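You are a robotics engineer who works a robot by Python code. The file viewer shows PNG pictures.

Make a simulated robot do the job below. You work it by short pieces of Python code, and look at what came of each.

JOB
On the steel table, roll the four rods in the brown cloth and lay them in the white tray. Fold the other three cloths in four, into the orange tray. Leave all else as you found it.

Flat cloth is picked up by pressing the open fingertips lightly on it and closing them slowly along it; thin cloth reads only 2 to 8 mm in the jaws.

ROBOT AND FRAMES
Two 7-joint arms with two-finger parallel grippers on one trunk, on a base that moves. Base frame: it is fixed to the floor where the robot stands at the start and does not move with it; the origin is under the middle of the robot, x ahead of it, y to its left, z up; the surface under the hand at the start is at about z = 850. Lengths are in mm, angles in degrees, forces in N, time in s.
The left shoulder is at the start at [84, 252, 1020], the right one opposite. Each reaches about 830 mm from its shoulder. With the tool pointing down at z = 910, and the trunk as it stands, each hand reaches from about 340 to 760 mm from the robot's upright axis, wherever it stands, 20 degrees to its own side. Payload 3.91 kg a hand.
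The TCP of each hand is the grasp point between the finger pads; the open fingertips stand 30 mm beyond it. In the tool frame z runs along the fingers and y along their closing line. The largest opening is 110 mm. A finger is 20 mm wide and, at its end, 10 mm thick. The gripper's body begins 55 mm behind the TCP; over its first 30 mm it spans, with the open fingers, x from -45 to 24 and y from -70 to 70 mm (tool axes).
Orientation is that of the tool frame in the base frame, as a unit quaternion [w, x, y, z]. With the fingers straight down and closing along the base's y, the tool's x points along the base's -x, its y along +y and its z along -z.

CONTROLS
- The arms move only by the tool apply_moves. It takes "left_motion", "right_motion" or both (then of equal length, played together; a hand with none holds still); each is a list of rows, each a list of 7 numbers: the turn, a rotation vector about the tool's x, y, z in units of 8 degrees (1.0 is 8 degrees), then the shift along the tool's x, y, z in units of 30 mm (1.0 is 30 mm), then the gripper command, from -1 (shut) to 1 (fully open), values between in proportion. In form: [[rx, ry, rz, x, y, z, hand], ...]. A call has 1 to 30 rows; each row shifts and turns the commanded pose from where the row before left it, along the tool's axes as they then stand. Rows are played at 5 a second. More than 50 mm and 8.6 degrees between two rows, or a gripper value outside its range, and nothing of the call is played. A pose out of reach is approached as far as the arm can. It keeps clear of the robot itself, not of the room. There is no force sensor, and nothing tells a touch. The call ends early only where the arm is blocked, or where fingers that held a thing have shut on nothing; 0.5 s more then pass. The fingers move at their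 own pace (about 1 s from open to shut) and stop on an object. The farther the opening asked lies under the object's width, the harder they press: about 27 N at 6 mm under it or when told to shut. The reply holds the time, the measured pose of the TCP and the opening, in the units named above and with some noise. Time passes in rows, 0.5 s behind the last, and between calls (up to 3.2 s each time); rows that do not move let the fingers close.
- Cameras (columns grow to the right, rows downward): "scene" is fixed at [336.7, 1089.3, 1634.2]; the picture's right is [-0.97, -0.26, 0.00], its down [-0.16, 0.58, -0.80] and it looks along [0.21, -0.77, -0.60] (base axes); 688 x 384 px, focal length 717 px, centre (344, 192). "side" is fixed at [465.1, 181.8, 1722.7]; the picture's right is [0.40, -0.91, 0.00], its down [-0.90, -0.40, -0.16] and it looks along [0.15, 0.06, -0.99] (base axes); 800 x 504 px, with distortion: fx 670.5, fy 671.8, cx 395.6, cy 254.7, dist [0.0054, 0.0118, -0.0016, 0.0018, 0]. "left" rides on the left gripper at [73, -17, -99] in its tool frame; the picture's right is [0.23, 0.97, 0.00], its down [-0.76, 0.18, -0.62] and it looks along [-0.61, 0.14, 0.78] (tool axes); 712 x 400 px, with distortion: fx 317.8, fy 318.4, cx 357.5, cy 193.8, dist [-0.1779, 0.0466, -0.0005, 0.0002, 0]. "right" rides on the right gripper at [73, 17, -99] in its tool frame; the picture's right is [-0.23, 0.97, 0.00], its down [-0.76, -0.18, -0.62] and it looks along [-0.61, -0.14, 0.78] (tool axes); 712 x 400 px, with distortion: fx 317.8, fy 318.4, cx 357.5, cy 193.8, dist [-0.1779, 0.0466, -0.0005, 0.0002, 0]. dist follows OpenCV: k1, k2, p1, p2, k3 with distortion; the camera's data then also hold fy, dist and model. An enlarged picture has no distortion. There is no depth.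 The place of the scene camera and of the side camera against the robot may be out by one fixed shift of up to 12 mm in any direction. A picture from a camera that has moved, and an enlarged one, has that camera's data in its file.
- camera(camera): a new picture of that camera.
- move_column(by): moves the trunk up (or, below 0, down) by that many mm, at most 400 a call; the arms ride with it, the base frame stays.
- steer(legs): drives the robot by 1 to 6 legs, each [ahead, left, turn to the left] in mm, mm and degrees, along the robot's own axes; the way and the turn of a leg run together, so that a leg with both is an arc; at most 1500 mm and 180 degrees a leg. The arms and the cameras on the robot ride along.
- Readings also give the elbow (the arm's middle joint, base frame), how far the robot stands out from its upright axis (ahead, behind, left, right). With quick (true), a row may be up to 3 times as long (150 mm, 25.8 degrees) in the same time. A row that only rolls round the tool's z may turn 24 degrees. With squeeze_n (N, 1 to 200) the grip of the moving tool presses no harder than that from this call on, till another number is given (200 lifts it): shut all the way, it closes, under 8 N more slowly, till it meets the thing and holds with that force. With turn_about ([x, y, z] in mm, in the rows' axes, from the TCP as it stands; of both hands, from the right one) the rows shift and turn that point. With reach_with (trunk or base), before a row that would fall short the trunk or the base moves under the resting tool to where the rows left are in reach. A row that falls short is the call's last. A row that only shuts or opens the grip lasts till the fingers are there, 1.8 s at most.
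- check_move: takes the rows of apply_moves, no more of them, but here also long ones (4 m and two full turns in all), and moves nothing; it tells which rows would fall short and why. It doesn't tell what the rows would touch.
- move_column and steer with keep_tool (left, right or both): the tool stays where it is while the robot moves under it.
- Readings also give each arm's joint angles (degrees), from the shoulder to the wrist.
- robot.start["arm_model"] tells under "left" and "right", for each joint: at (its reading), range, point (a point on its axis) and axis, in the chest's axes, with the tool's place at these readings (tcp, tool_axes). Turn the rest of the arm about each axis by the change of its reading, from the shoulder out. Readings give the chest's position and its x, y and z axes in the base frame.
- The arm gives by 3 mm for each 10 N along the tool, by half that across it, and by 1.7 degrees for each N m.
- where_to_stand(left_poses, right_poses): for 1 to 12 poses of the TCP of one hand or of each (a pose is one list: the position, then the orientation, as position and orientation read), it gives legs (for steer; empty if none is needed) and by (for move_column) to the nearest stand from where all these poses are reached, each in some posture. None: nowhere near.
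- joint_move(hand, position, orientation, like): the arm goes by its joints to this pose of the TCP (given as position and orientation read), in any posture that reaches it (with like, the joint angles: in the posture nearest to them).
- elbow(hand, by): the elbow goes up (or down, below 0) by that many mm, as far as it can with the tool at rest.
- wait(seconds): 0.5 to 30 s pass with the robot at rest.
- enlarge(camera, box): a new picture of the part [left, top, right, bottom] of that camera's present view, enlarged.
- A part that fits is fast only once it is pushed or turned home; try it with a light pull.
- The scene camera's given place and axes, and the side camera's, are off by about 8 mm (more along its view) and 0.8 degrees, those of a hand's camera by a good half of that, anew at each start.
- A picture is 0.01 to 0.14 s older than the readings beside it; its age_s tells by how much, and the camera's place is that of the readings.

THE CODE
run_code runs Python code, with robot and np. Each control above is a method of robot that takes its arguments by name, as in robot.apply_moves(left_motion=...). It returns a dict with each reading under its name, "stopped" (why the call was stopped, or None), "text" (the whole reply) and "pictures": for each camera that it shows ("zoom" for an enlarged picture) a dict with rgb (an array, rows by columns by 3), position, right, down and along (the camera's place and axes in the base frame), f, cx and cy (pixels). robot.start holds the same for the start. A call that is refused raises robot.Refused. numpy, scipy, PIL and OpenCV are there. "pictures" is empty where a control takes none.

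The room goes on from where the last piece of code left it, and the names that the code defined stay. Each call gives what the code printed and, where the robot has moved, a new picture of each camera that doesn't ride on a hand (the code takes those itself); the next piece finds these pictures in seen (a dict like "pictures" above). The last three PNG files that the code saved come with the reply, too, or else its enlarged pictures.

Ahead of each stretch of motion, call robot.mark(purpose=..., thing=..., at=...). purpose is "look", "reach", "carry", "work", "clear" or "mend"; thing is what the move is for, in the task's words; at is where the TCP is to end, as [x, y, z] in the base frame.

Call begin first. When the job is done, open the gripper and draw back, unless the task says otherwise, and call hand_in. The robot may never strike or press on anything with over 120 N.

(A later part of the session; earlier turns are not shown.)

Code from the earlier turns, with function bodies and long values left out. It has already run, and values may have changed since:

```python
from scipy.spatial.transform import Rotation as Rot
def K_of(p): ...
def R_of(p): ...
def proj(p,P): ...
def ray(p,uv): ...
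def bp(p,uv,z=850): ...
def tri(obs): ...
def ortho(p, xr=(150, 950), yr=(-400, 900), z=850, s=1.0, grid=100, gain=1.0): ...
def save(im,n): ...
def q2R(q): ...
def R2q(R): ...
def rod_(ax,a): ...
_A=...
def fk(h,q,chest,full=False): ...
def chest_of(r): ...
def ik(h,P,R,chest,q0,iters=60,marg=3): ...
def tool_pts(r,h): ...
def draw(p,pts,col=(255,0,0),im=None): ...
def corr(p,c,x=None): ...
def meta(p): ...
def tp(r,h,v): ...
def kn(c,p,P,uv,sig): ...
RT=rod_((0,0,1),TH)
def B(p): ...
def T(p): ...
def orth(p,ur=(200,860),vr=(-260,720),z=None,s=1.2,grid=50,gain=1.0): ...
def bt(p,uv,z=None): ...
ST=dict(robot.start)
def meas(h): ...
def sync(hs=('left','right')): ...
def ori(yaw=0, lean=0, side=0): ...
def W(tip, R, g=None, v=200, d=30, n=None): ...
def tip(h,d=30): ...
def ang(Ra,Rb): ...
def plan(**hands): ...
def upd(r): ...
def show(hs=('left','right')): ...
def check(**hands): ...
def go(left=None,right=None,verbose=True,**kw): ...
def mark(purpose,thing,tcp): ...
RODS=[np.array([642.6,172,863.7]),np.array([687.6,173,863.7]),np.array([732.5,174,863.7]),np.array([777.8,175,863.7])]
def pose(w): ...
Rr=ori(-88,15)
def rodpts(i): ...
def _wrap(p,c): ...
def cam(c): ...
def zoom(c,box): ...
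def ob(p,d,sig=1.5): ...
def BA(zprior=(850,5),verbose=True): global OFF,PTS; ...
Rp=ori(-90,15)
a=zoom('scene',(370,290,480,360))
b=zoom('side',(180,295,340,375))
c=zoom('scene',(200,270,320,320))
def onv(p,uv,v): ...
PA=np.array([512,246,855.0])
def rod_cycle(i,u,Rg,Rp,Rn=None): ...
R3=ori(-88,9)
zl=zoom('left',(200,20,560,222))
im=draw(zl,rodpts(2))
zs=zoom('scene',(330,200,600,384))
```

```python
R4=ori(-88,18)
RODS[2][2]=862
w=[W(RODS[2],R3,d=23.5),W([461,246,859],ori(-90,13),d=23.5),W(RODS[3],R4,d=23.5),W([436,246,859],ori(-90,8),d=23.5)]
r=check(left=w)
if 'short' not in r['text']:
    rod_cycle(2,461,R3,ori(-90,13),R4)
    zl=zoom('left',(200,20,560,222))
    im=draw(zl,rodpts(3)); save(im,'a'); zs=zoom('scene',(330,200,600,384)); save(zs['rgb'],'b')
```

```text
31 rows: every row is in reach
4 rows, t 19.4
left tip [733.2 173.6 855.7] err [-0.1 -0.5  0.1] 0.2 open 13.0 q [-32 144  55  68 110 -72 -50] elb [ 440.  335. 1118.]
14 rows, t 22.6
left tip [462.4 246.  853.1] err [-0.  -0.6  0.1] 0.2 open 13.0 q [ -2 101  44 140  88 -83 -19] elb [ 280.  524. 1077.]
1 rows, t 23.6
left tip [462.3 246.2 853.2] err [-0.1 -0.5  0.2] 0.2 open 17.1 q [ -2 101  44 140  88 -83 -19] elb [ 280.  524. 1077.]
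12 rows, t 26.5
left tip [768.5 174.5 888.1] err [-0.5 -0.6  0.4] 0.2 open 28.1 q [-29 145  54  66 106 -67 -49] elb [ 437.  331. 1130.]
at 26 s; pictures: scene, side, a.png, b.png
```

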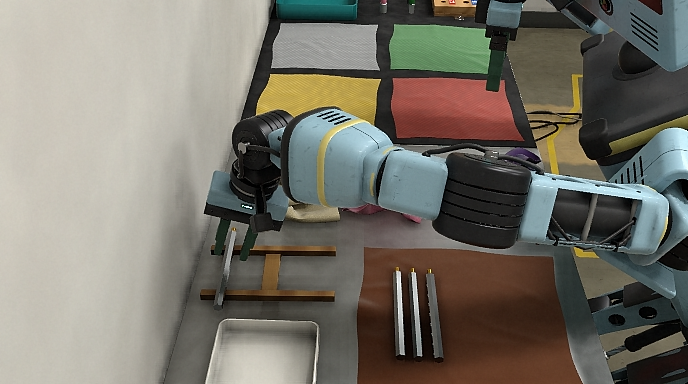

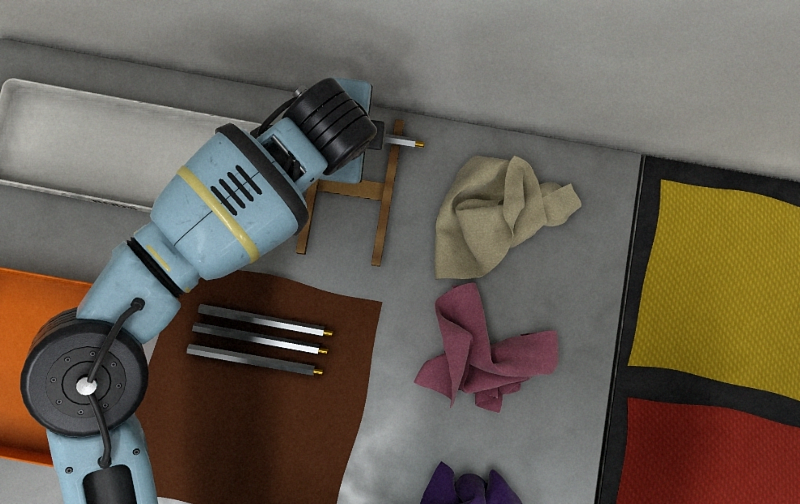

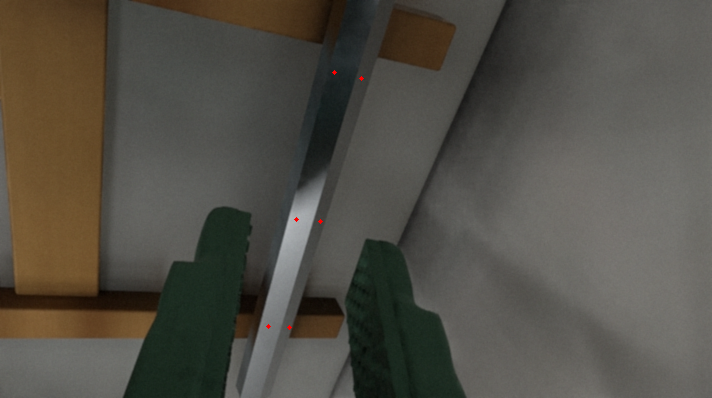

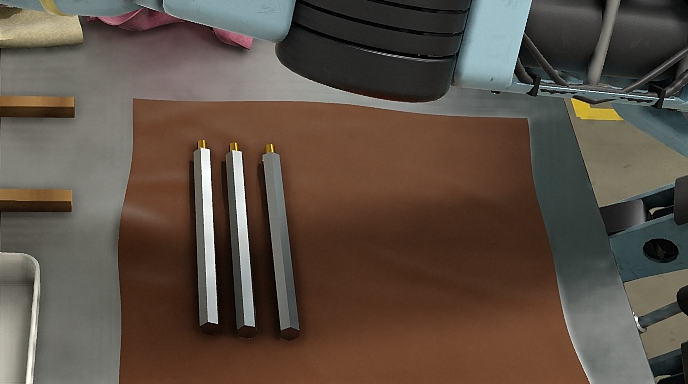

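```python
RODS[3][0]-=0.7
Rp=ori(-90,8)
PA=rod_cycle(3,436,R4,Rp,None)
Rf=ori(-90,0)
mark('reach','far edge of the brown cloth',W([560,243,849],Rf))
go(left=[W(PA-Rp[:,2]*28,Rp,19,d=23.5,v=70),W([500,244,895],ori(-90,4),30,v=160),W([558,243,880],Rf,36,v=140)])
pl=cam('left'); save(pl['rgb'],'a'); zs=zoom('scene',(330,200,600,384)); save(zs['rgb'],'b')
save(orth(pl,(420,640),(80,330),849,3,20),'c')
```

```text
4 rows, t 28.0
left tip [778.5 174.6 855.3] err [-0.5 -0.5  0.5] 0.2 open 13.3 q [-36 145  59  64 102 -66 -49] elb [ 447.  329. 1103.]
16 rows, t 31.5
left tip [436.5 246.1 853.3] err [-0.4 -0.7  0.4] 0.2 open 13.3 q [ -5  99  49 141  94 -87 -19] elb [ 277.  527. 1067.]
1 rows, t 32.1
left tip [436.5 246.4 853.3] err [-0.4 -0.6  0.4] 0.1 open 17.1 q [ -5 100  48 141  94 -87 -19] elb [ 278.  526. 1068.]
8 rows, t 34.4
left tip [557.5 242.3 879.9] err [-0.6 -0.7 -0.1] 0.2 open 37.1 q [-15 118  52 108 107 -84 -38] elb [ 347.  468. 1123.]
at 34 s; pictures: scene, side, a.png, b.png, c.png
```

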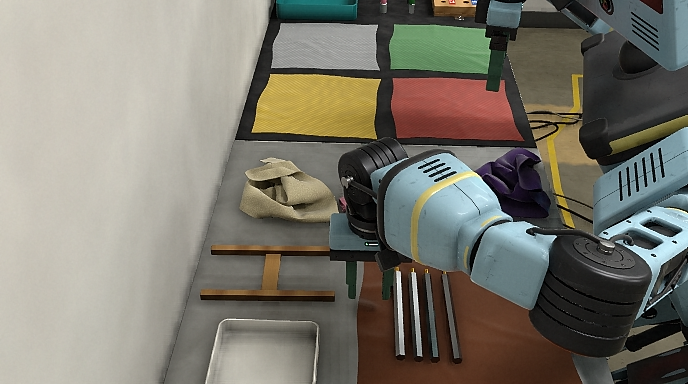

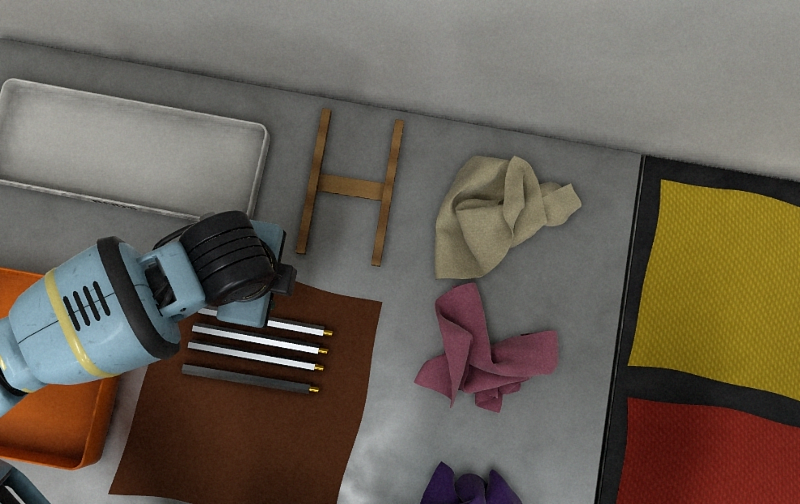

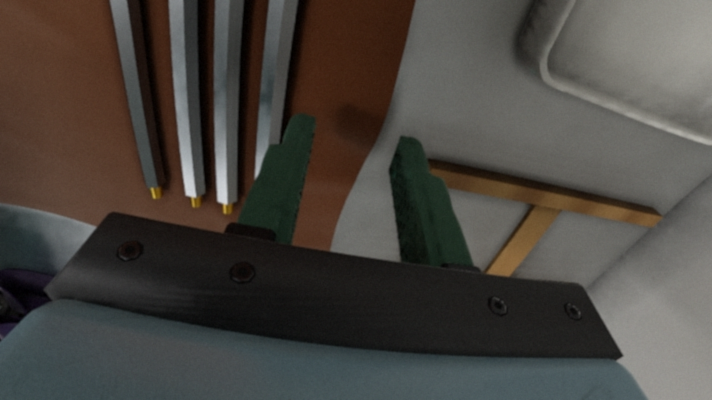

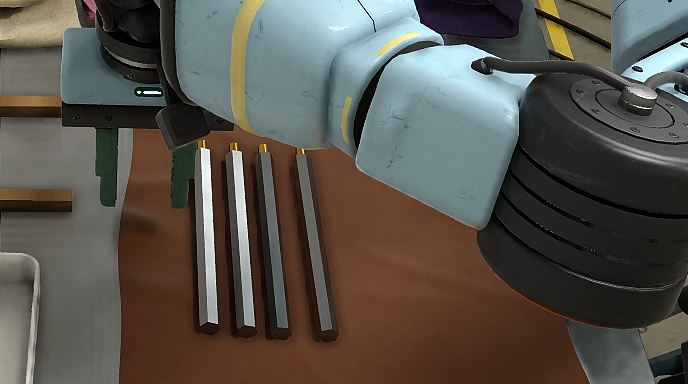

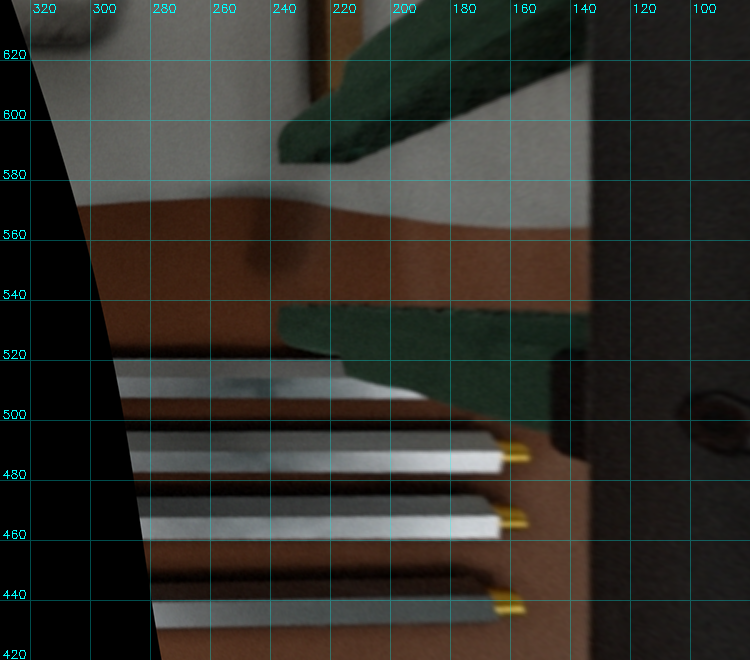

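```python
def chest_at(u0,v0,hd=0):
    cp,cR=chest_of(robot.start); Rz=rod_((0,0,1),np.radians(hd))
    return (np.array([u0,v0,0])+Rz@(cp-[1.8,0.3,0]),Rz@cR)     # table frame
def chestT():
    cp,cR=chest_of(ST); return (T(cp),RT.T@cR)
def track(h,ws,chest,q0,verbose=True,names=None):
    q=np.array(q0,float); p,R=fk(h,q,chest); out=[]
    for i,w in enumerate(ws):
        n=int(max(np.linalg.norm(w['p']-p)/80,ang(R,w['R'])/20,1))+1
        rv=Rot.from_matrix(R.T@w['R']).as_rotvec(); worst=0
        for s in np.linspace(0,1,n+1)[1:]:
            q,e,ea=ik(h,p+(w['p']-p)*s,R@Rot.from_rotvec(rv*s).as_matrix(),chest,q,iters=22); worst=max(worst,e)
        p,R=w['p'],w['R']; out.append((q,e,ea))
        if verbose: print(h,(w['p']+30*R[:,2]).round(),q.round(),'err',round(e,1),round(ea,1),'worst',round(worst,1),'elb',fk(h,q,chest,True)[2][3].round())
    return out
print(ST['chest position'],ST['chest axes'],ST['robot x, y, heading'],ST['stands out'])
ch=chest_at(-40,210)
track('left',[W([560,338,849],ori(-90,0)),W([450,338,875],ori(-90,-25)),W([280,338,849],ori(-90,0)),W([420,338,1000],ori(-90,0)),W([590,338,860],ori(-90,25)),W([480,243,849],ori(-90,0)),W([700,470,860],ori(-90,15)),W([410,520,860],ori(-90,0)),W([450,360,1200],ori(-90,0)),W([300,360,900],ori(-90,0))],ch,ST['left_joint angles'])
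_=track('right',[W([560,148,849],ori(90,0)),W([450,148,875],ori(90,-25)),W([280,148,849],ori(90,0)),W([420,148,1000],ori(90,0)),W([590,148,860],ori(90,25)),W([620,30,849],ori(90,0)),W([380,-50,860],ori(90,0)),W([450,90,1200],ori(90,0)),W([300,90,900],ori(90,0))],ch,ST['right_joint angles'])
```

```text
[67.2, 0.1, 1032.3] [[0.8231, 0.0, -0.5678], [0.0, 1.0, 0.0], [0.5678, 0.0, 0.8231]] [1.8, 0.3, 0.0] [540.0, 320.0, 610.0, 360.0]
left [560. 338. 849.] [-50. 144.  90.  81.  94. -93. -34.] err 94.7 10.6 worst 94.7 elb [ 328.  633. 1047.]
left [450. 338. 875.] [ -49.  144.   90.   85.  117. -106.  -28.] err 67.4 9.3 worst 81.3 elb [ 327.  633. 1052.]
left [280. 338. 849.] [-38. 142.  85. 141. 102. -83.  11.] err 0.0 0.0 worst 14.9 elb [ 311.  644. 1099.]
left [ 420.  338. 1000.] [-27. 144.  89. 103. 117. -99. -18.] err 18.8 3.0 worst 18.8 elb [ 295.  633. 1156.]
left [590. 338. 860.] [-50. 144.  90.  97.  72. -82. -23.] err 47.9 5.1 worst 47.9 elb [ 328.  633. 1046.]
left [480. 243. 849.] [-49. 144.  90.  96.  96. -91. -13.] err 133.4 16.8 worst 133.4 elb [ 327.  633. 1052.]
left [700. 470. 860.] [-50. 144.  90.  55.  85. -81. -62.] err 96.5 8.8 worst 102.2 elb [ 328.  633. 1045.]
left [410. 520. 860.] [-16. 120.  53. 119. 106. -80. -39.] err 0.0 0.0 worst 0.0 elb [ 197.  739. 1124.]
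left [ 450.  360. 1200.] [  -6.  144.   80.   67.  130. -112.  -39.] err 101.6 16.5 worst 101.6 elb [ 231.  633. 1236.]
left [300. 360. 900.] [-27. 137.  83. 136. 113. -84.   1.] err 0.0 0.0 worst 47.8 elb [ 276.  667. 1142.]
right [560. 148. 849.] [ 127.   15.  -85.   73.  -90.   96. -169.] err 2.2 42.5 worst 2.2 elb [ 371.  -97. 1036.]
right [450. 148. 875.] [ 116.   13.  -67.   76.  -77.  112. -169.] err 24.6 31.9 worst 24.6 elb [371. -91. 984.]
right [280. 148. 849.] [ 128.   24.  -83.  134.  -82.   94. -160.] err 0.0 0.0 worst 10.3 elb [ 358. -150. 1043.]
right [ 420.  148. 1000.] [ 133.   18.  -65.   97.  -77.  112. -169.] err 13.8 17.6 worst 13.8 elb [ 362. -120. 1079.]
right [590. 148. 860.] [ 151.   15. -119.   91.  -90.   61. -169.] err 1.4 25.3 worst 1.4 elb [ 343. -104. 1152.]
right [620.  30. 849.] [ 128.   23.  -86.   62.  -90.   95. -169.] err 3.7 61.1 worst 3.7 elb [ 360. -143. 1039.]
right [380. -50. 860.] [ 104.   55.  -53.  127.  -88.  112. -169.] err 4.0 32.7 worst 4.0 elb [ 246. -300.  961.]
right [ 450.   90. 1200.] [ 159.   12.  -69.   51.  -65.  112. -169.] err 67.3 48.4 worst 67.3 elb [ 308.  -82. 1219.]
right [300.  90. 900.] [ 127.   34.  -71.  134.  -74.  103. -168.] err 0.0 0.0 worst 47.7 elb [ 332. -207. 1041.]
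at 34 s; pictures: none, as the robot has not moved
```

```python
def _rv(ax,a): return Rot.from_rotvec(np.asarray(a)[:,None]*ax)
def _dec(Rs,a1,a2,a3):
    # Rs = R(a1,t1)R(a2,t2)R(a3,t3), both branches
    q=Rs.apply(a3); c12=a1@a2; x=np.cross(a1,a2)
    al=(c12*(a2@a3)-q@a1)/(c12**2-1); be=(c12*(q@a1)-a2@a3)/(c12**2-1)
    g=np.sqrt(np.clip((1-al**2-be**2-2*al*be*c12)/(x@x),0,None)); out=[]
    def sp1(ax,u,v):
        u=u-np.outer(u@ax,ax); v=v-np.outer(v@ax,ax); return np.arctan2(np.cross(u,v)@ax,(u*v).sum(1))
    for s in (1,-1):
        c=al[:,None]*a1+be[:,None]*a2+s*g[:,None]*x
        t2=sp1(a2,np.tile(a3,(len(c),1)),c); t1=sp1(a1,c,q)
        R3=(_rv(a1,t1)*_rv(a2,t2)).inv()*Rs; t3=R3.as_rotvec()@a3
        out.append(np.degrees(np.c_[t1,t2,t3]))
    return out
_Q4={}
for h in _A:
    A=_A[h]; q4=np.linspace(11,144,267); w=np.array([rod_(A['ax'][3],np.radians(q-A['at'][3]))@(A['pt'][5]-A['pt'][3])+A['pt'][3]-A['pt'][1] for q in q4]); _Q4[h]=(q4,np.linalg.norm(w,axis=1))
def iks(h,P,R,chest,n=120):
    A=_A[h]; cp,cR=chest; Pc=cR.T@(P-cp); Rall=cR.T@R@A['Rt'].T
    w=Pc+Rall@(A['pt'][5]-A['tcp'])-A['pt'][1]; d=np.linalg.norm(w)
    q4s,ds=_Q4[h]
    if d>ds[0] or d<ds[-1]: return np.zeros((0,7)),np.zeros(0),d
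    q4=np.interp(-d,-ds,q4s); R4=rod_(A['ax'][3],np.radians(q4-A['at'][3]))
    w0=R4@(A['pt'][5]-A['pt'][3])+A['pt'][3]-A['pt'][1]
    x=np.cross(w0,w); R0=Rot.from_rotvec(x/np.linalg.norm(x)*np.arctan2(np.linalg.norm(x),w0@w))
    Rs=_rv(w/d,np.linspace(0,2*np.pi,n,endpoint=False))*R0
    Rw=(Rs*Rot.from_matrix(R4)).inv()*Rot.from_matrix(Rall); sol=[]
    for a in _dec(Rs,*A['ax'][:3]):
        for b in _dec(Rw,*A['ax'][4:]):
            sol.append(np.c_[a+A['at'][:3],np.full(n,q4),b+A['at'][4:]])
    Q=np.vstack(sol); mid=A['rg'].mean(1); Q=(Q-mid+180)%360-180+mid
    m=np.minimum(Q-A['rg'][:,0],A['rg'][:,1]-Q); m[:,3]+=20; m=m.min(1)
    return Q[m>0],m[m>0],d
def opts(h,w,chest):
    Q,m,d=iks(h,w['p'],w['R'],chest); s=f"{h} {(w['p']+30*w['R'][:,2]).round()} d={d:.0f}"
    for b1 in (Q[:,2]>0,Q[:,2]<=0):
        for b2 in (Q[:,5]<0,Q[:,5]>=0):
            k=b1&b2
            if k.any():
                i=np.where(k)[0][np.argmax(m[k])]; s+=f"\n     m{m[i]:.0f} n{k.sum()} {Q[i].round().astype(int)} elb{fk(h,Q[i],chest,True)[2][3].round().astype(int)}"
    print(s)
ch=chest_at(-40,210)
for w in [W([560,338,849],ori(-90,0)),W([280,338,849],ori(-90,0)),W([480,243,849],ori(-90,0)),W([700,470,860],ori(-90,15)),W([450,360,1200],ori(-90,0)),W([450,360,1200],ori(-90,40))]: opts('left',w,ch)
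for w in [W([560,148,849],ori(90,0)),W([560,148,849],ori(-90,0)),W([280,148,849],ori(90,0)),W([450,90,1200],ori(90,40))]: opts('right',w,ch)
```

```text
left [560. 338. 849.] d=535
     m31 n31 [ 139   23 -105   78  105  -84  -37] elb[ 352  565 1092]
     m29 n31 [ 139   23 -105   78  -75   84  143] elb[ 352  565 1092]
left [280. 338. 849.] d=273
     m5 n15 [-44 142  90 141 101 -88  12] elb[ 316  644 1074]
     m5 n13 [ -51  142   97  141  -80   94 -167] elb[ 322  643 1045]
     m23 n20 [132  38 -86 141 100 -91  13] elb[ 319  644 1060]
     m7 n16 [ 112   34  -67  141  -84  108 -165] elb[328 627 971]
left [480. 243. 849.] d=492
     m31 n33 [ 139   16 -100   91  104  -84  -17] elb[ 361  527 1095]
     m15 n33 [ 155   10 -121   91  -58   67  156] elb[ 338  497 1172]
left [700. 470. 860.] d=603
     m12 n39 [ 108  -10   26   51  -28 -103 -103] elb[365 414 950]
     m12 n34 [108 -10  26  51 152 103  77] elb[365 414 950]
     m37 n48 [133  25 -99  51  93 -77 -64] elb[ 353  575 1063]
     m37 n43 [133  25 -99  51 -87  77 116] elb[ 353  575 1063]
left [ 450.  360. 1200.] d=580
left [ 450.  360. 1200.] d=450
     m2 n12 [ -3 145  91 102 101 -95 -23] elb[ 219  630 1248]
     m2 n12 [ -3 145  91 102 -79  95 157] elb[ 219  630 1248]
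     m7 n6 [ 163   34  -72  102   93 -107  -21] elb[ 265  622 1211]
     m7 n6 [163  34 -72 102 -87 107 159] elb[ 265  622 1211]
right [560. 148. 849.] d=554
     m31 n33 [ 139   13 -105   72  107  -83  -34] elb[ 364  -89 1096]
     m27 n33 [ 142   12 -111   72  -68   80  145] elb[ 361  -84 1112]
right [560. 148. 849.] d=554
     m27 n33 [ 142   12 -111   72  112  -80  145] elb[ 361  -84 1112]
     m31 n33 [ 139   13 -105   72  -73   83  -34] elb[ 364  -89 1096]
right [280. 148. 849.] d=309
     m30 n23 [140  24 -93 133 102 -83  18] elb[ 348 -151 1100]
     m13 n22 [ 122   23  -78  133  -84  100 -159] elb[ 360 -145 1014]
right [ 450.   90. 1200.] d=458
     m7 n6 [ 163   29  -72  100   92 -107  -19] elb[ 275 -178 1219]
     m7 n6 [163  29 -72 100 -88 107 161] elb[ 275 -178 1219]
at 34 s; pictures: none, as the robot has not moved
```

```python
mark('reach','far edge of the brown cloth',W([551,243,847],Rf))
go(left=[W([551,243,858],Rf,33,v=80),W([551,243,847],Rf,33,v=30)])
```

```text
4 rows, t 35.6
left tip [550.9 242.7 847.6] err [-0.2 -0.3  0.6] 0.1 open 33.1 q [-18 117  51 111 104 -81 -36] elb [ 348.  472. 1110.]
at 36 s; pictures: scene, side
```

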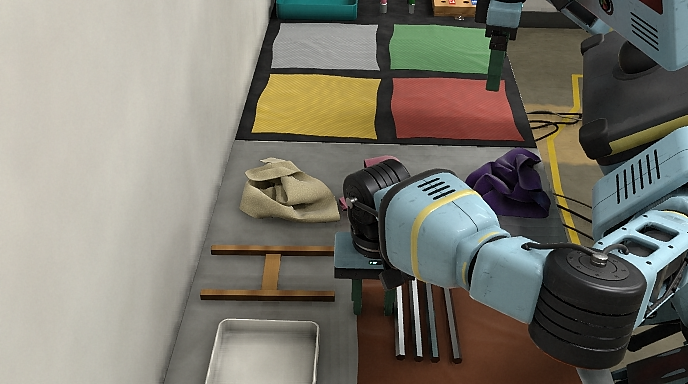

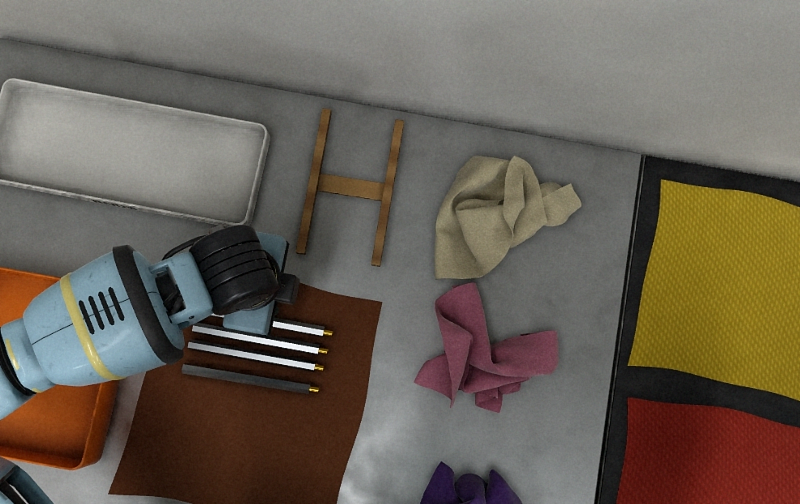

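```python
go(left=[W([551,243,845.8],Rf,33,n=1),W([541,243,845.8],Rf,13,n=5),W([537,243,845.8],Rf,0,n=2)])
pl=zoom('left',(230,30,490,200)); save(pl['rgb'],'a'); zs=zoom('scene',(320,230,480,384)); save(zs['rgb'],'b')
```

```text
8 rows, t 37.7
left tip [537.  242.4 846.6] err [-0.  -0.6  0.8] 0.1 open 2.0 q [-17 115  51 114 103 -81 -34] elb [ 342.  477. 1108.]
at 38 s; pictures: scene, side, a.png, b.png
```

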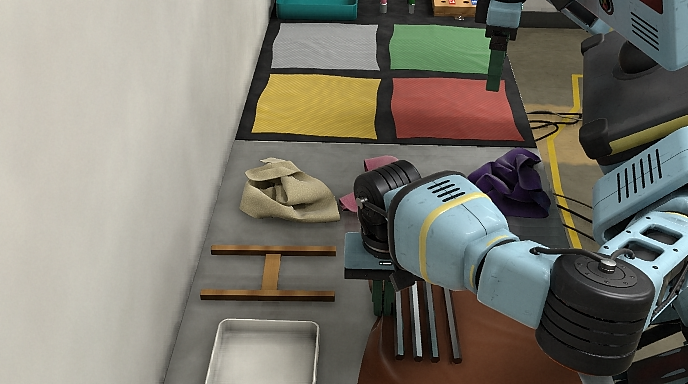

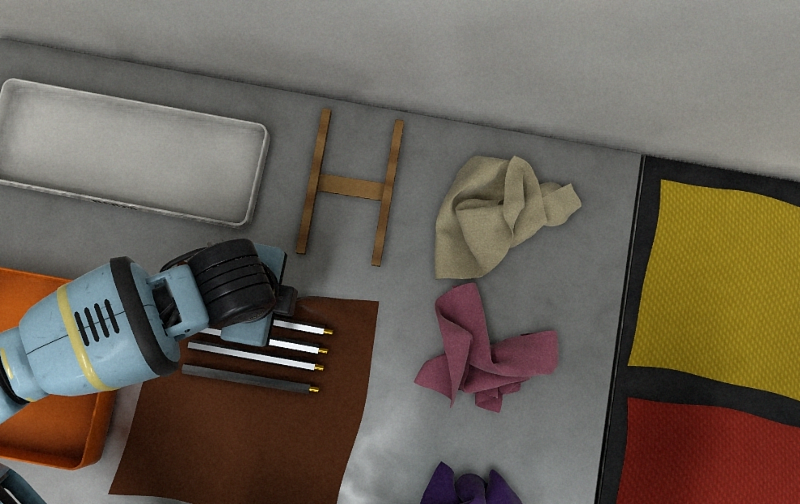

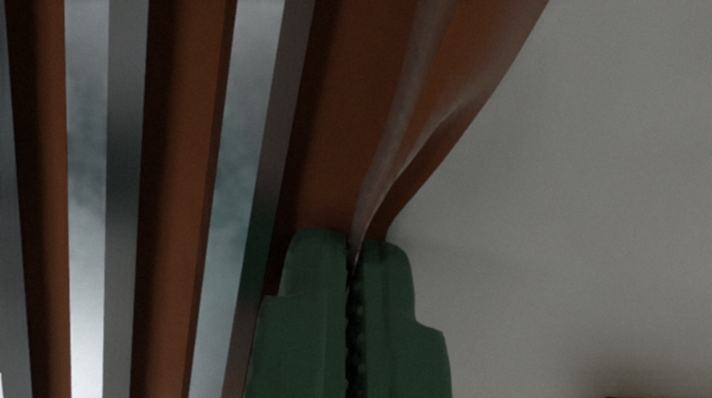

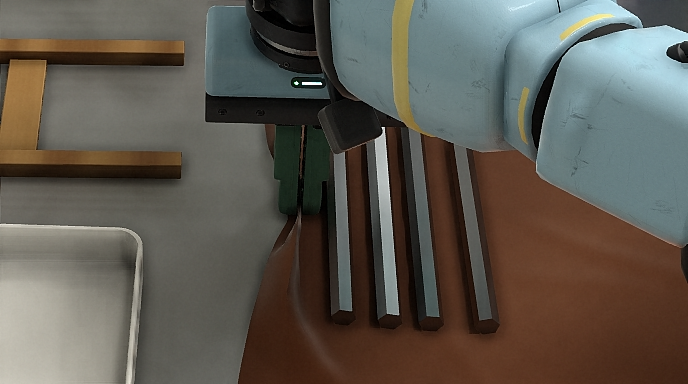

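```python
mark('work','brown cloth edge over the rods',W([455,243,872],ori(-90,10)))
go(left=[W([529,243,864],Rf,v=40),W([508,243,880],ori(-90,3),v=50),W([480,243,880],ori(-90,7),v=50)])
pl=cam('left'); save(pl['rgb'],'a'); zs=zoom('scene',(320,230,560,384)); save(zs['rgb'],'b'); save(zoom('side',(130,240,410,440))['rgb'],'c')
```

```text
10 rows, t 40.0
left tip [479.8 242.4 880.5] err [-0.2 -0.6  0.5] 0.2 open 2.0 q [ -6 106  51 130  99 -86 -24] elb [ 299.  510. 1096.]
at 42 s; pictures: scene, side, a.png, b.png, c.png
```

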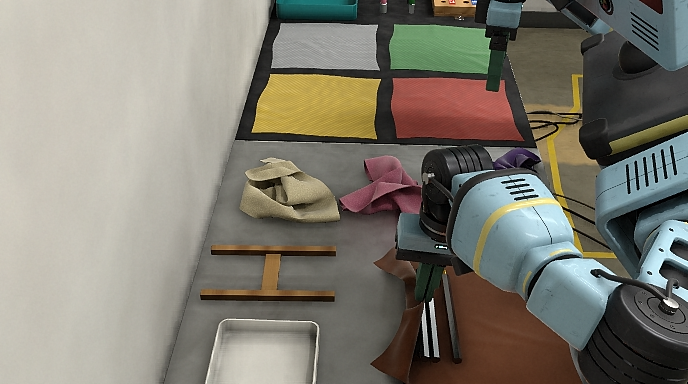

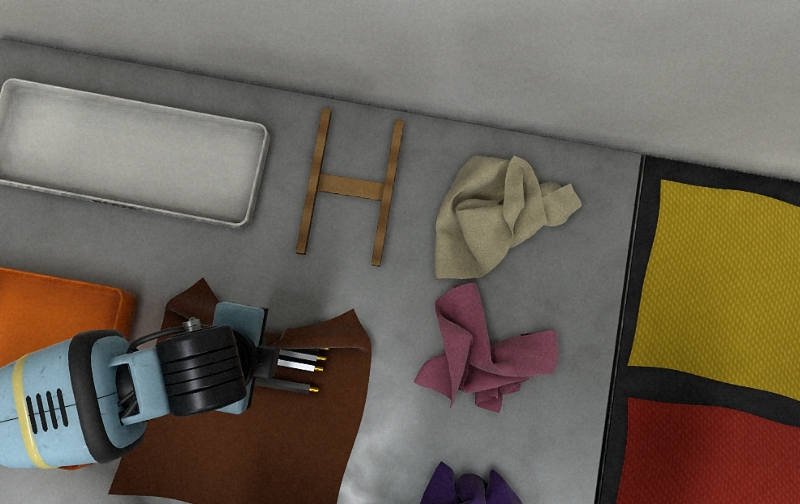

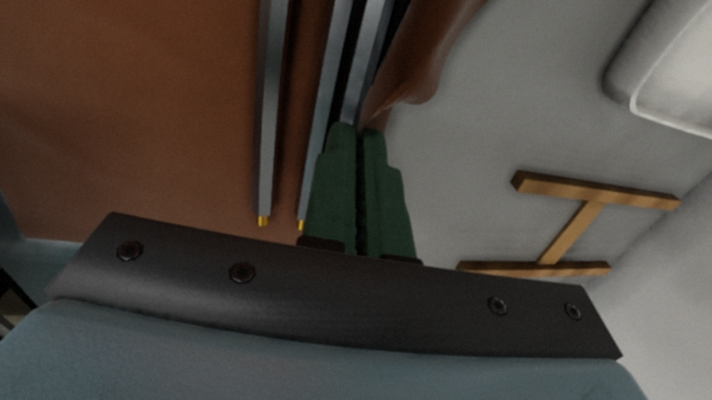

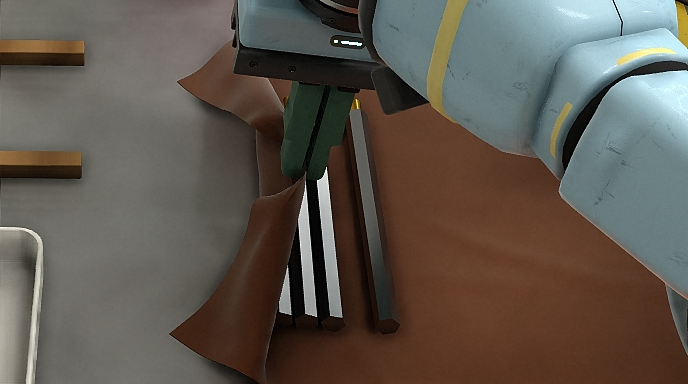

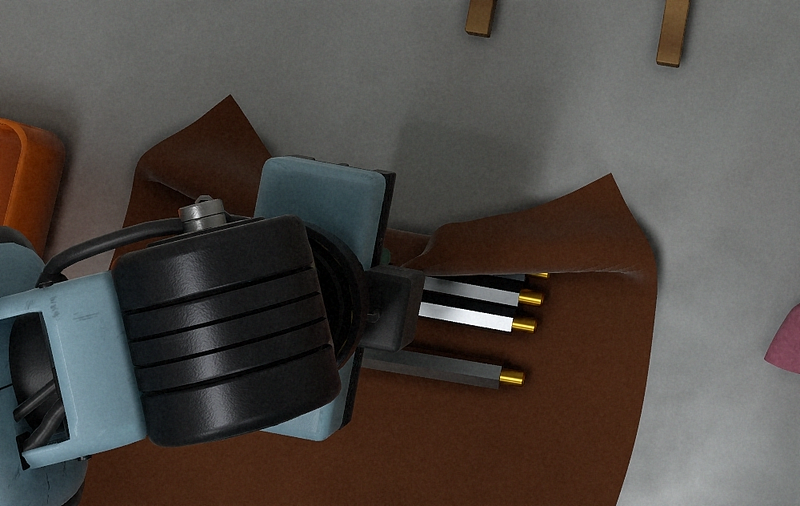

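```python
mark('clear','brown cloth',W([470,250,970],ori(-90,5)))
Rq=ori(-90,8)
go(left=[W([474,243,872],Rq,v=40),W([474,243,872],Rq,22,n=1),W([474,245,910],Rq,30,v=120),W([480,262,975],ori(-90,5),36,v=200)])
save(zoom('scene',(320,230,560,384))['rgb'],'b'); save(zoom('side',(130,240,410,440))['rgb'],'c')
```

```text
7 rows, t 44.7
left tip [479.8 261.3 976. ] err [-0.2 -0.8  1. ] 0.2 open 36.0 q [   2  108   59  121  112 -100  -30] elb [ 290.  507. 1119.]
at 45 s; pictures: scene, side, b.png, c.png
```

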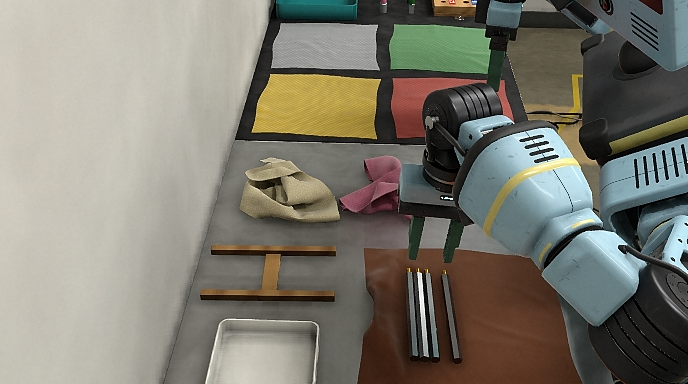

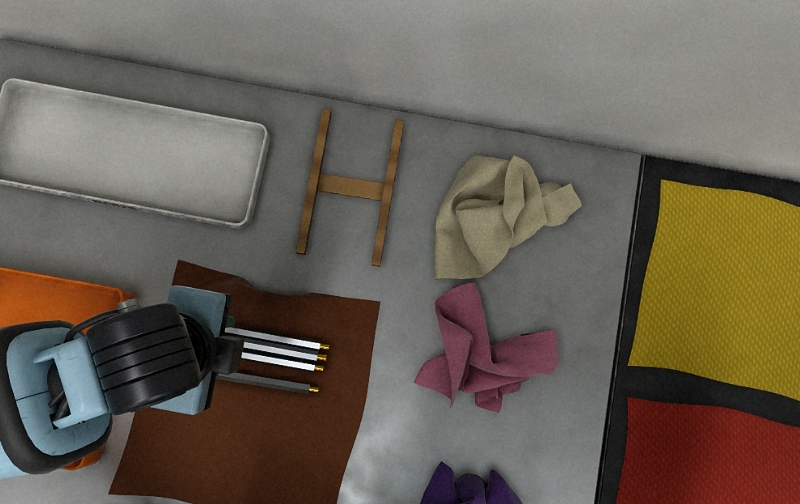

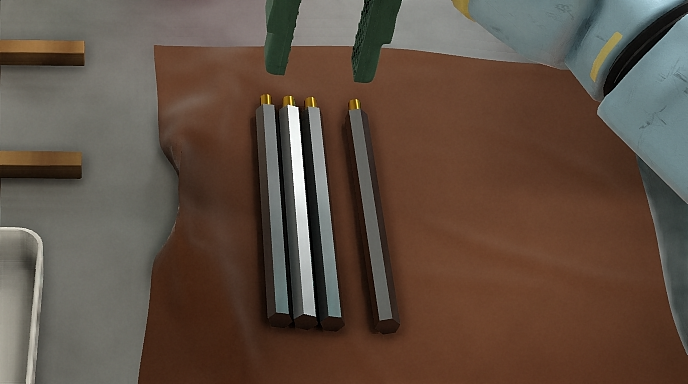

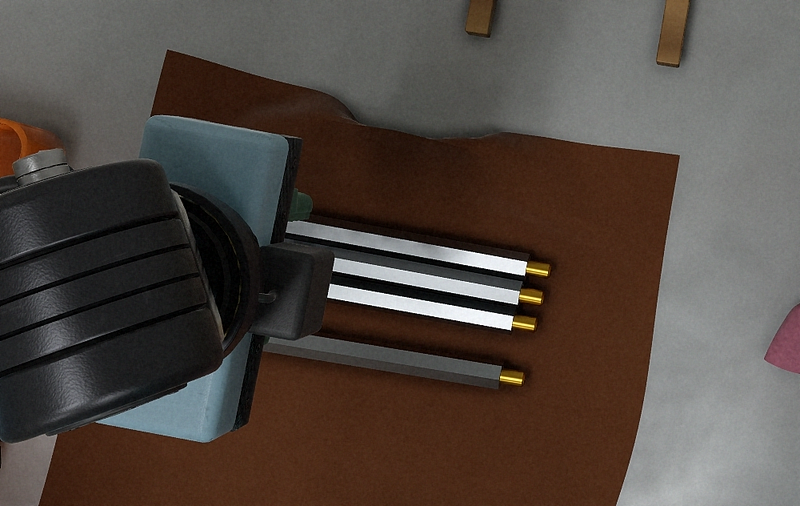

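```python
mark('reach','far corners of the brown cloth',W([500,330,975],ori(-90,5)))
r=robot.steer(legs=[[-70,204,13.3]]); upd(r); print(r['text']); sync()
print(T([ST['robot x, y, heading'][0],ST['robot x, y, heading'][1],0])); show()
```

```text
clock: 48.4
left_position: [216.3, 641.4, 1005.6]
left_orientation: [0.022, 0.525, 0.85, 0.038]
left_opening: 36.0
left_joint angles: [1.7, 108.1, 58.8, 121.1, 111.6, -99.6, -30.3]
left_elbow: [-60.0, 778.0, 1117.8]
right_position: [264.0, 268.6, 1097.9]
right_orientation: [0.002, -0.118, 0.993, -0.002]
right_opening: 109.9
right_joint angles: [145.0, 9.9, -62.9, 100.0, -62.5, 114.8, -79.1]
right_elbow: [353.0, 9.0, 1147.9]
trunk travel left (down, up): [-280.0, 235.0]
robot x, y, heading: [-91.2, 197.4, 13.0]
stands out: [460.0, 320.0, 640.0, 350.0]
chest position: [-27.3, 209.7, 1031.0]
chest axes: [[0.8003, 0.1896, -0.5689], [-0.2307, 0.973, -0.0002], [0.5535, 0.1314, 0.8224]]
[-43.34 213.09   0.  ]
left tip [360.6 575.1 975.7] err [0. 0. 0.] 0.0 open 36.0 q [   2  108   59  121  112 -100  -30] elb [ 121.  771. 1118.]
right tip [ 318.8  200.5 1067.9] err [0. 0. 0.] 0.0 open 109.9 q [145  10 -63 100 -62 115 -79] elb [ 346.  -72. 1148.]
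at 48 s; pictures: scene, side
```

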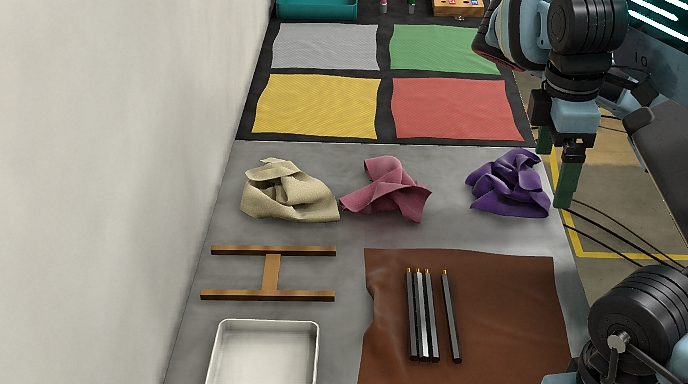

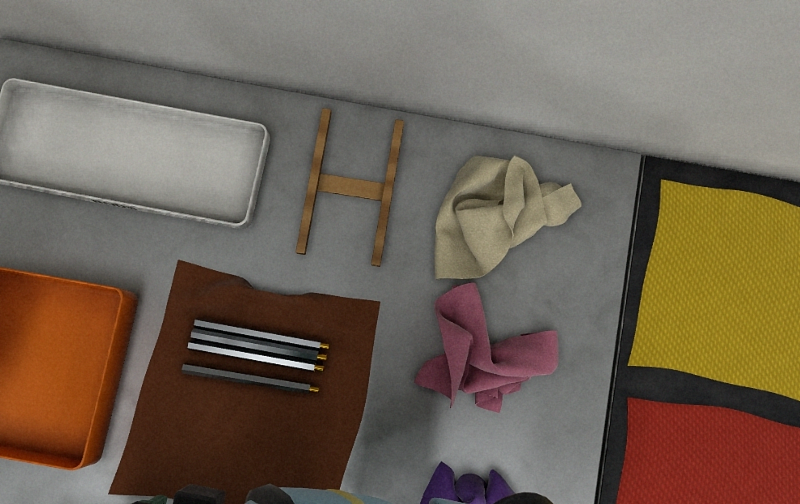

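```python
ch=chestT(); 
def best(h,w,chest=None,pref=None):
    Q,m,d=iks(h,w['p'],w['R'],chestT() if chest is None else chest); k=(Q[:,2]<=0)&(Q[:,5]<0)
    if not k.any(): return None,-1,d
    i=np.where(k)[0][np.argmax(m[k])]; return Q[i],m[i],d
wl=W([545,358,935],ori(0,0)); wr=W([545,128,935],ori(0,0))
for h,w in (('left',wl),('right',wr)):
    q1,m,d=best(h,w); q0=np.array(ST[h+'_joint angles']); print(h,q1.round(),m,d)
    for s in np.linspace(0,1,9):
        p,R,pts,_=fk(h,q0+(q1-q0)*s,ch,True); print('  ',(p+30*R[:,2]).round(),R[:,2],pts[3].round())
zs=zoom('scene',(340,230,460,384)); save(zs['rgb'],'a'); zz=zoom('side',(150,240,400,400)); save(orth(zz,(400,620),(80,400),848,3,20,1.5),'b'); save(zoom('side',(200,260,340,320))['rgb'],'c')
```

```text
left [ 148.   25. -103.   78.  111.  -91.   51.] 22.201692476798996 535.1087010294192
   [361. 575. 976.] [ 0.08  0.02 -1.  ] [ 120.  771. 1118.]
   [359. 630. 960.] [ 0.1  -0.14 -0.99] [  77.  790. 1075.]
   [368. 647. 924.] [ 0.11 -0.34 -0.93] [  67.  795. 1015.]
   [395. 621. 887.] [ 0.09 -0.52 -0.85] [ 94. 786. 960.]
   [434. 559. 866.] [ 0.01 -0.63 -0.78] [151. 763. 928.]
   [469. 479. 865.] [-0.1  -0.64 -0.77] [221. 728. 932.]
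   [493. 405. 876.] [-0.18 -0.52 -0.83] [285. 683. 975.]
   [515. 360. 896.] [-0.15 -0.3  -0.94] [ 325.  632. 1048.]
   [545. 358. 935.] [ 0. -0. -1.] [ 329.  578. 1136.]
right [ 147.   16. -102.   73.  112.  -91.   55.] 23.186090773631804 551.2211518435408
   [ 319.  200. 1068.] [ 0.   -0.01 -1.  ] [ 345.  -72. 1148.]
   [ 252.  276. 1088.] [-0.44  0.32 -0.84] [ 345.  -76. 1147.]
   [ 235.  346. 1165.] [-0.65  0.63 -0.42] [ 345.  -79. 1146.]
   [ 306.  397. 1247.] [-0.47  0.88  0.03] [ 345.  -83. 1144.]
   [ 442.  409. 1274.] [0.01 0.97 0.23] [ 345.  -87. 1143.]
   [ 581.  372. 1218.] [0.52 0.85 0.06] [ 345.  -92. 1142.]
   [ 655.  295. 1104.] [ 0.73  0.57 -0.38] [ 345.  -96. 1140.]
   [634. 205. 990.] [ 0.51  0.25 -0.82] [ 345. -101. 1139.]
   [545. 128. 935.] [ 0. -0. -1.] [ 344. -106. 1137.]
at 48 s; pictures: a.png, b.png, c.png
```

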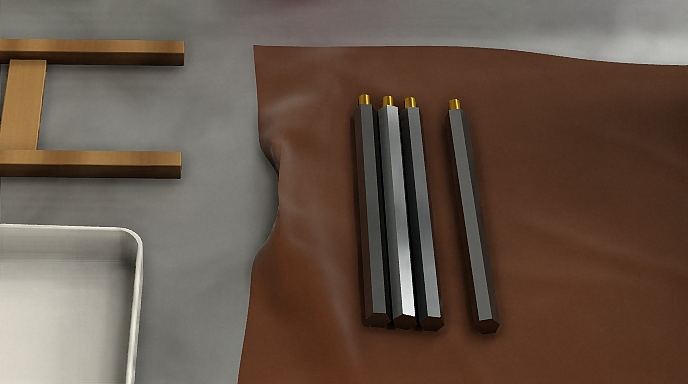

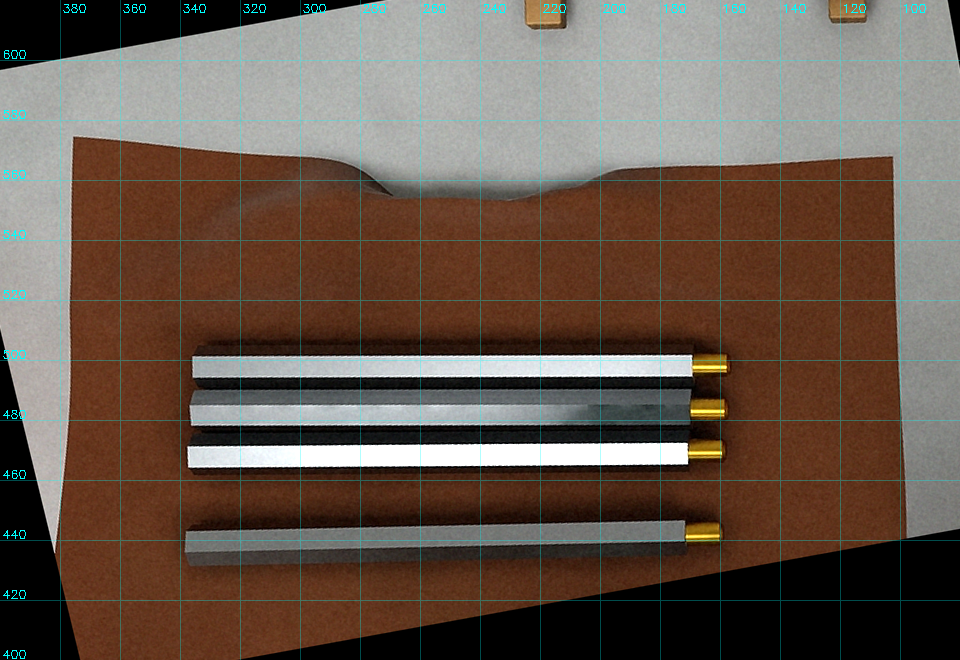

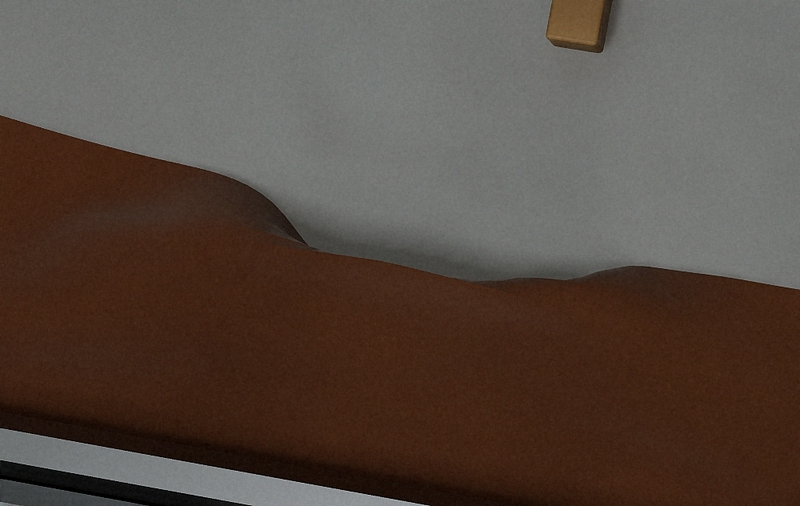

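```python
q0=np.array(ST['left_joint angles']); res=[]
for tgt in ([520,370,960],[520,370,990],[500,380,1020],[480,400,1050]):
    w=W(tgt,ori(0,0)); Q,m,d=iks('left',w['p'],w['R'],ch,n=72)
    for q1,mm in zip(Q,m):
        if q1[2]<0 and q1[5]<0 and q1[1]>0:
            tips=np.array([(lambda a:a[0]+30*a[1][:,2])(fk('left',q0+(q1-q0)*s,ch)) for s in np.linspace(0,1,13)])
            a=tips[0];b=tips[-1]; dev=np.linalg.norm(np.cross(tips-a,(b-a)/np.linalg.norm(b-a)),axis=1).max()
            print(tgt,q1.round().astype(int),round(mm),'minz',tips[:,2].min().round(),'dev',dev.round())
```

```text
[520, 370, 960] [ 162   25 -121   84  125  -83   47] 8 minz 888.0 dev 86.0
[520, 370, 960] [ 165   23 -126   84  129  -80   45] 5 minz 889.0 dev 84.0
[520, 370, 960] [ 168   21 -130   84  133  -78   43] 2 minz 890.0 dev 96.0
[520, 370, 960] [ 131   28  -71   84   93 -112   58] 3 minz 872.0 dev 119.0
[520, 370, 960] [ 134   29  -76   84   97 -109   57] 6 minz 875.0 dev 115.0
[520, 370, 960] [ 138   29  -82   84  100 -105   57] 10 minz 878.0 dev 111.0
[520, 370, 960] [ 142   30  -88   84  104 -102   56] 13 minz 880.0 dev 107.0
[520, 370, 960] [145  30 -93  84 107 -99  55] 16 minz 882.0 dev 103.0
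[520, 370, 960] [149  29 -99  84 111 -95  54] 20 minz 884.0 dev 99.0
[520, 370, 960] [ 153   29 -105   84  114  -92   53] 17 minz 885.0 dev 95.0
[520, 370, 960] [ 156   28 -110   84  118  -89   51] 14 minz 886.0 dev 91.0
[520, 370, 960] [ 159   26 -115   84  121  -86   49] 11 minz 887.0 dev 89.0
[520, 370, 990] [ 165   24 -121   81  128  -86   45] 5 minz 896.0 dev 86.0
[520, 370, 990] [ 168   22 -126   81  132  -84   43] 2 minz 897.0 dev 90.0
[520, 370, 990] [ 135   27  -72   81   96 -114   57] 1 minz 885.0 dev 114.0
[520, 370, 990] [ 138   28  -77   81   99 -110   56] 5 minz 888.0 dev 109.0
[520, 370, 990] [ 142   28  -83   81  103 -107   55] 8 minz 890.0 dev 105.0
[520, 370, 990] [ 145   28  -88   81  106 -104   55] 11 minz 892.0 dev 102.0
[520, 370, 990] [ 149   28  -94   81  110 -101   54] 14 minz 893.0 dev 99.0
[520, 370, 990] [152  28 -99  81 113 -98  52] 17 minz 893.0 dev 96.0
[520, 370, 990] [ 156   27 -105   81  117  -95   51] 14 minz 894.0 dev 93.0
[520, 370, 990] [ 159   26 -110   81  120  -92   49] 11 minz 895.0 dev 90.0
[520, 370, 990] [ 162   25 -116   81  124  -89   47] 8 minz 895.0 dev 88.0
[500, 380, 1020] [ 142   30  -78   83  104 -112   58] 3 minz 907.0 dev 93.0
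[500, 380, 1020] [ 146   30  -83   83  107 -109   57] 6 minz 908.0 dev 90.0
[500, 380, 1020] [ 150   31  -89   83  110 -106   56] 9 minz 909.0 dev 87.0
[500, 380, 1020] [ 153   30  -95   83  114 -103   54] 12 minz 910.0 dev 84.0
[500, 380, 1020] [ 157   30 -100   83  117  -99   53] 13 minz 910.0 dev 82.0
[500, 380, 1020] [ 160   29 -106   83  120  -96   51] 10 minz 911.0 dev 81.0
[500, 380, 1020] [ 164   28 -112   83  124  -93   49] 6 minz 912.0 dev 80.0
[500, 380, 1020] [ 167   27 -117   83  127  -91   47] 3 minz 912.0 dev 79.0
[480, 400, 1050] [ 146   33  -78   85  108 -115   58] 0 minz 924.0 dev 76.0
[480, 400, 1050] [ 150   33  -84   85  111 -111   57] 4 minz 925.0 dev 74.0
[480, 400, 1050] [ 154   34  -90   85  114 -108   55] 7 minz 926.0 dev 73.0
[480, 400, 1050] [ 158   33  -95   85  117 -105   54] 10 minz 926.0 dev 72.0
[480, 400, 1050] [ 162   33 -101   85  120 -102   52] 8 minz 927.0 dev 71.0
[480, 400, 1050] [ 165   32 -107   85  123  -99   50] 5 minz 926.0 dev 71.0
[480, 400, 1050] [ 169   31 -113   85  127  -96   48] 1 minz 925.0 dev 73.0
at 48 s; pictures: none, as the robot has not moved
```

```python
def jm(h,w,like):
    r=robot.joint_move(hand=h,position=[float(x) for x in B(w['p'])],orientation=R2q(RT@w['R']),like=[float(x) for x in like]); upd(r); sync([h]); print(r['stopped'],ST['clock']); show([h]); return r
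w=W([520,368,1000],ori(0,0))
mark('reach','far left corner of the brown cloth',w)
try: jm('left',w,[152,28,-99,81,113,-98,52])
except robot.Refused as e: print(e)
```

```text
None 55.0
left tip [ 519.8  367.8 1000.2] err [0. 0. 0.] 0.0 open 36.0 q [ 150   28  -94   79  111 -102   53] elb [ 319.  590. 1148.]
at 55 s; pictures: scene, side
```

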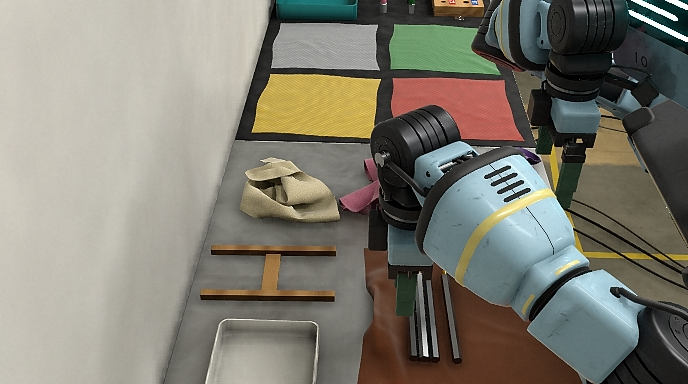

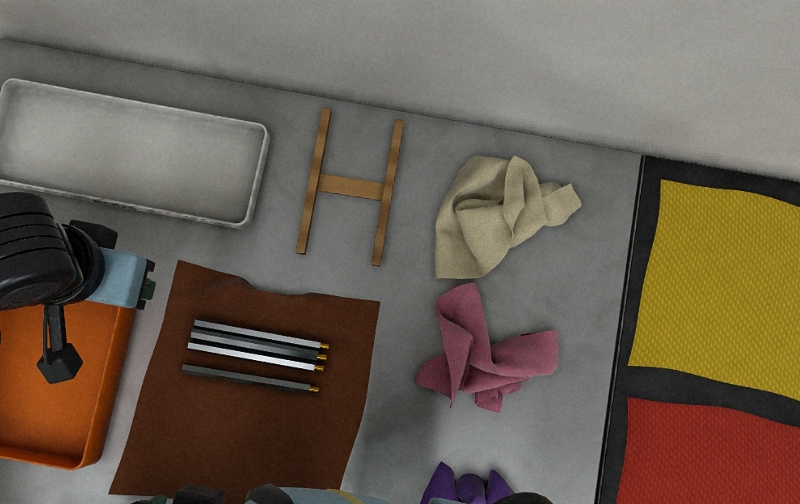

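```python
R0=ori(0,0)
pL=np.array([562,352.5,846.]); pR=np.array([557,125.5,846.])
mark('reach','far corners of the brown cloth',W(pL,R0))
kw=dict(left=[W(pL+[0,0,32],R0,32,v=220)],right=[W(pR+[0,0,32],R0,32,v=220)])
r=check(**kw)
if 'short' not in r['text']:
    go(**kw)
    pl=cam('left'); pr=cam('right')
    save(np.vstack([pl['rgb'],pr['rgb']]),'a')
    save(np.hstack([orth(pl,(500,620),(290,420),848,4,10,1.5),orth(pr,(500,620),(60,190),848,4,10,1.5)]),'b')
```

```text
10 rows: every row is in reach
10 rows, t 57.5
left tip [562.9 352.9 878. ] err [0.8 0.3 0. ] 0.3 open 32.8 q [139  24 -99  76 103 -90  51] elb [ 346.  572. 1091.]
right tip [556.5 125.2 877.7] err [-0.4 -0.3 -0.3] 0.3 open 32.2 q [ 134   17  -90   73  -82   95 -124] elb [ 361. -111. 1069.]
at 57 s; pictures: scene, side, a.png, b.png
```

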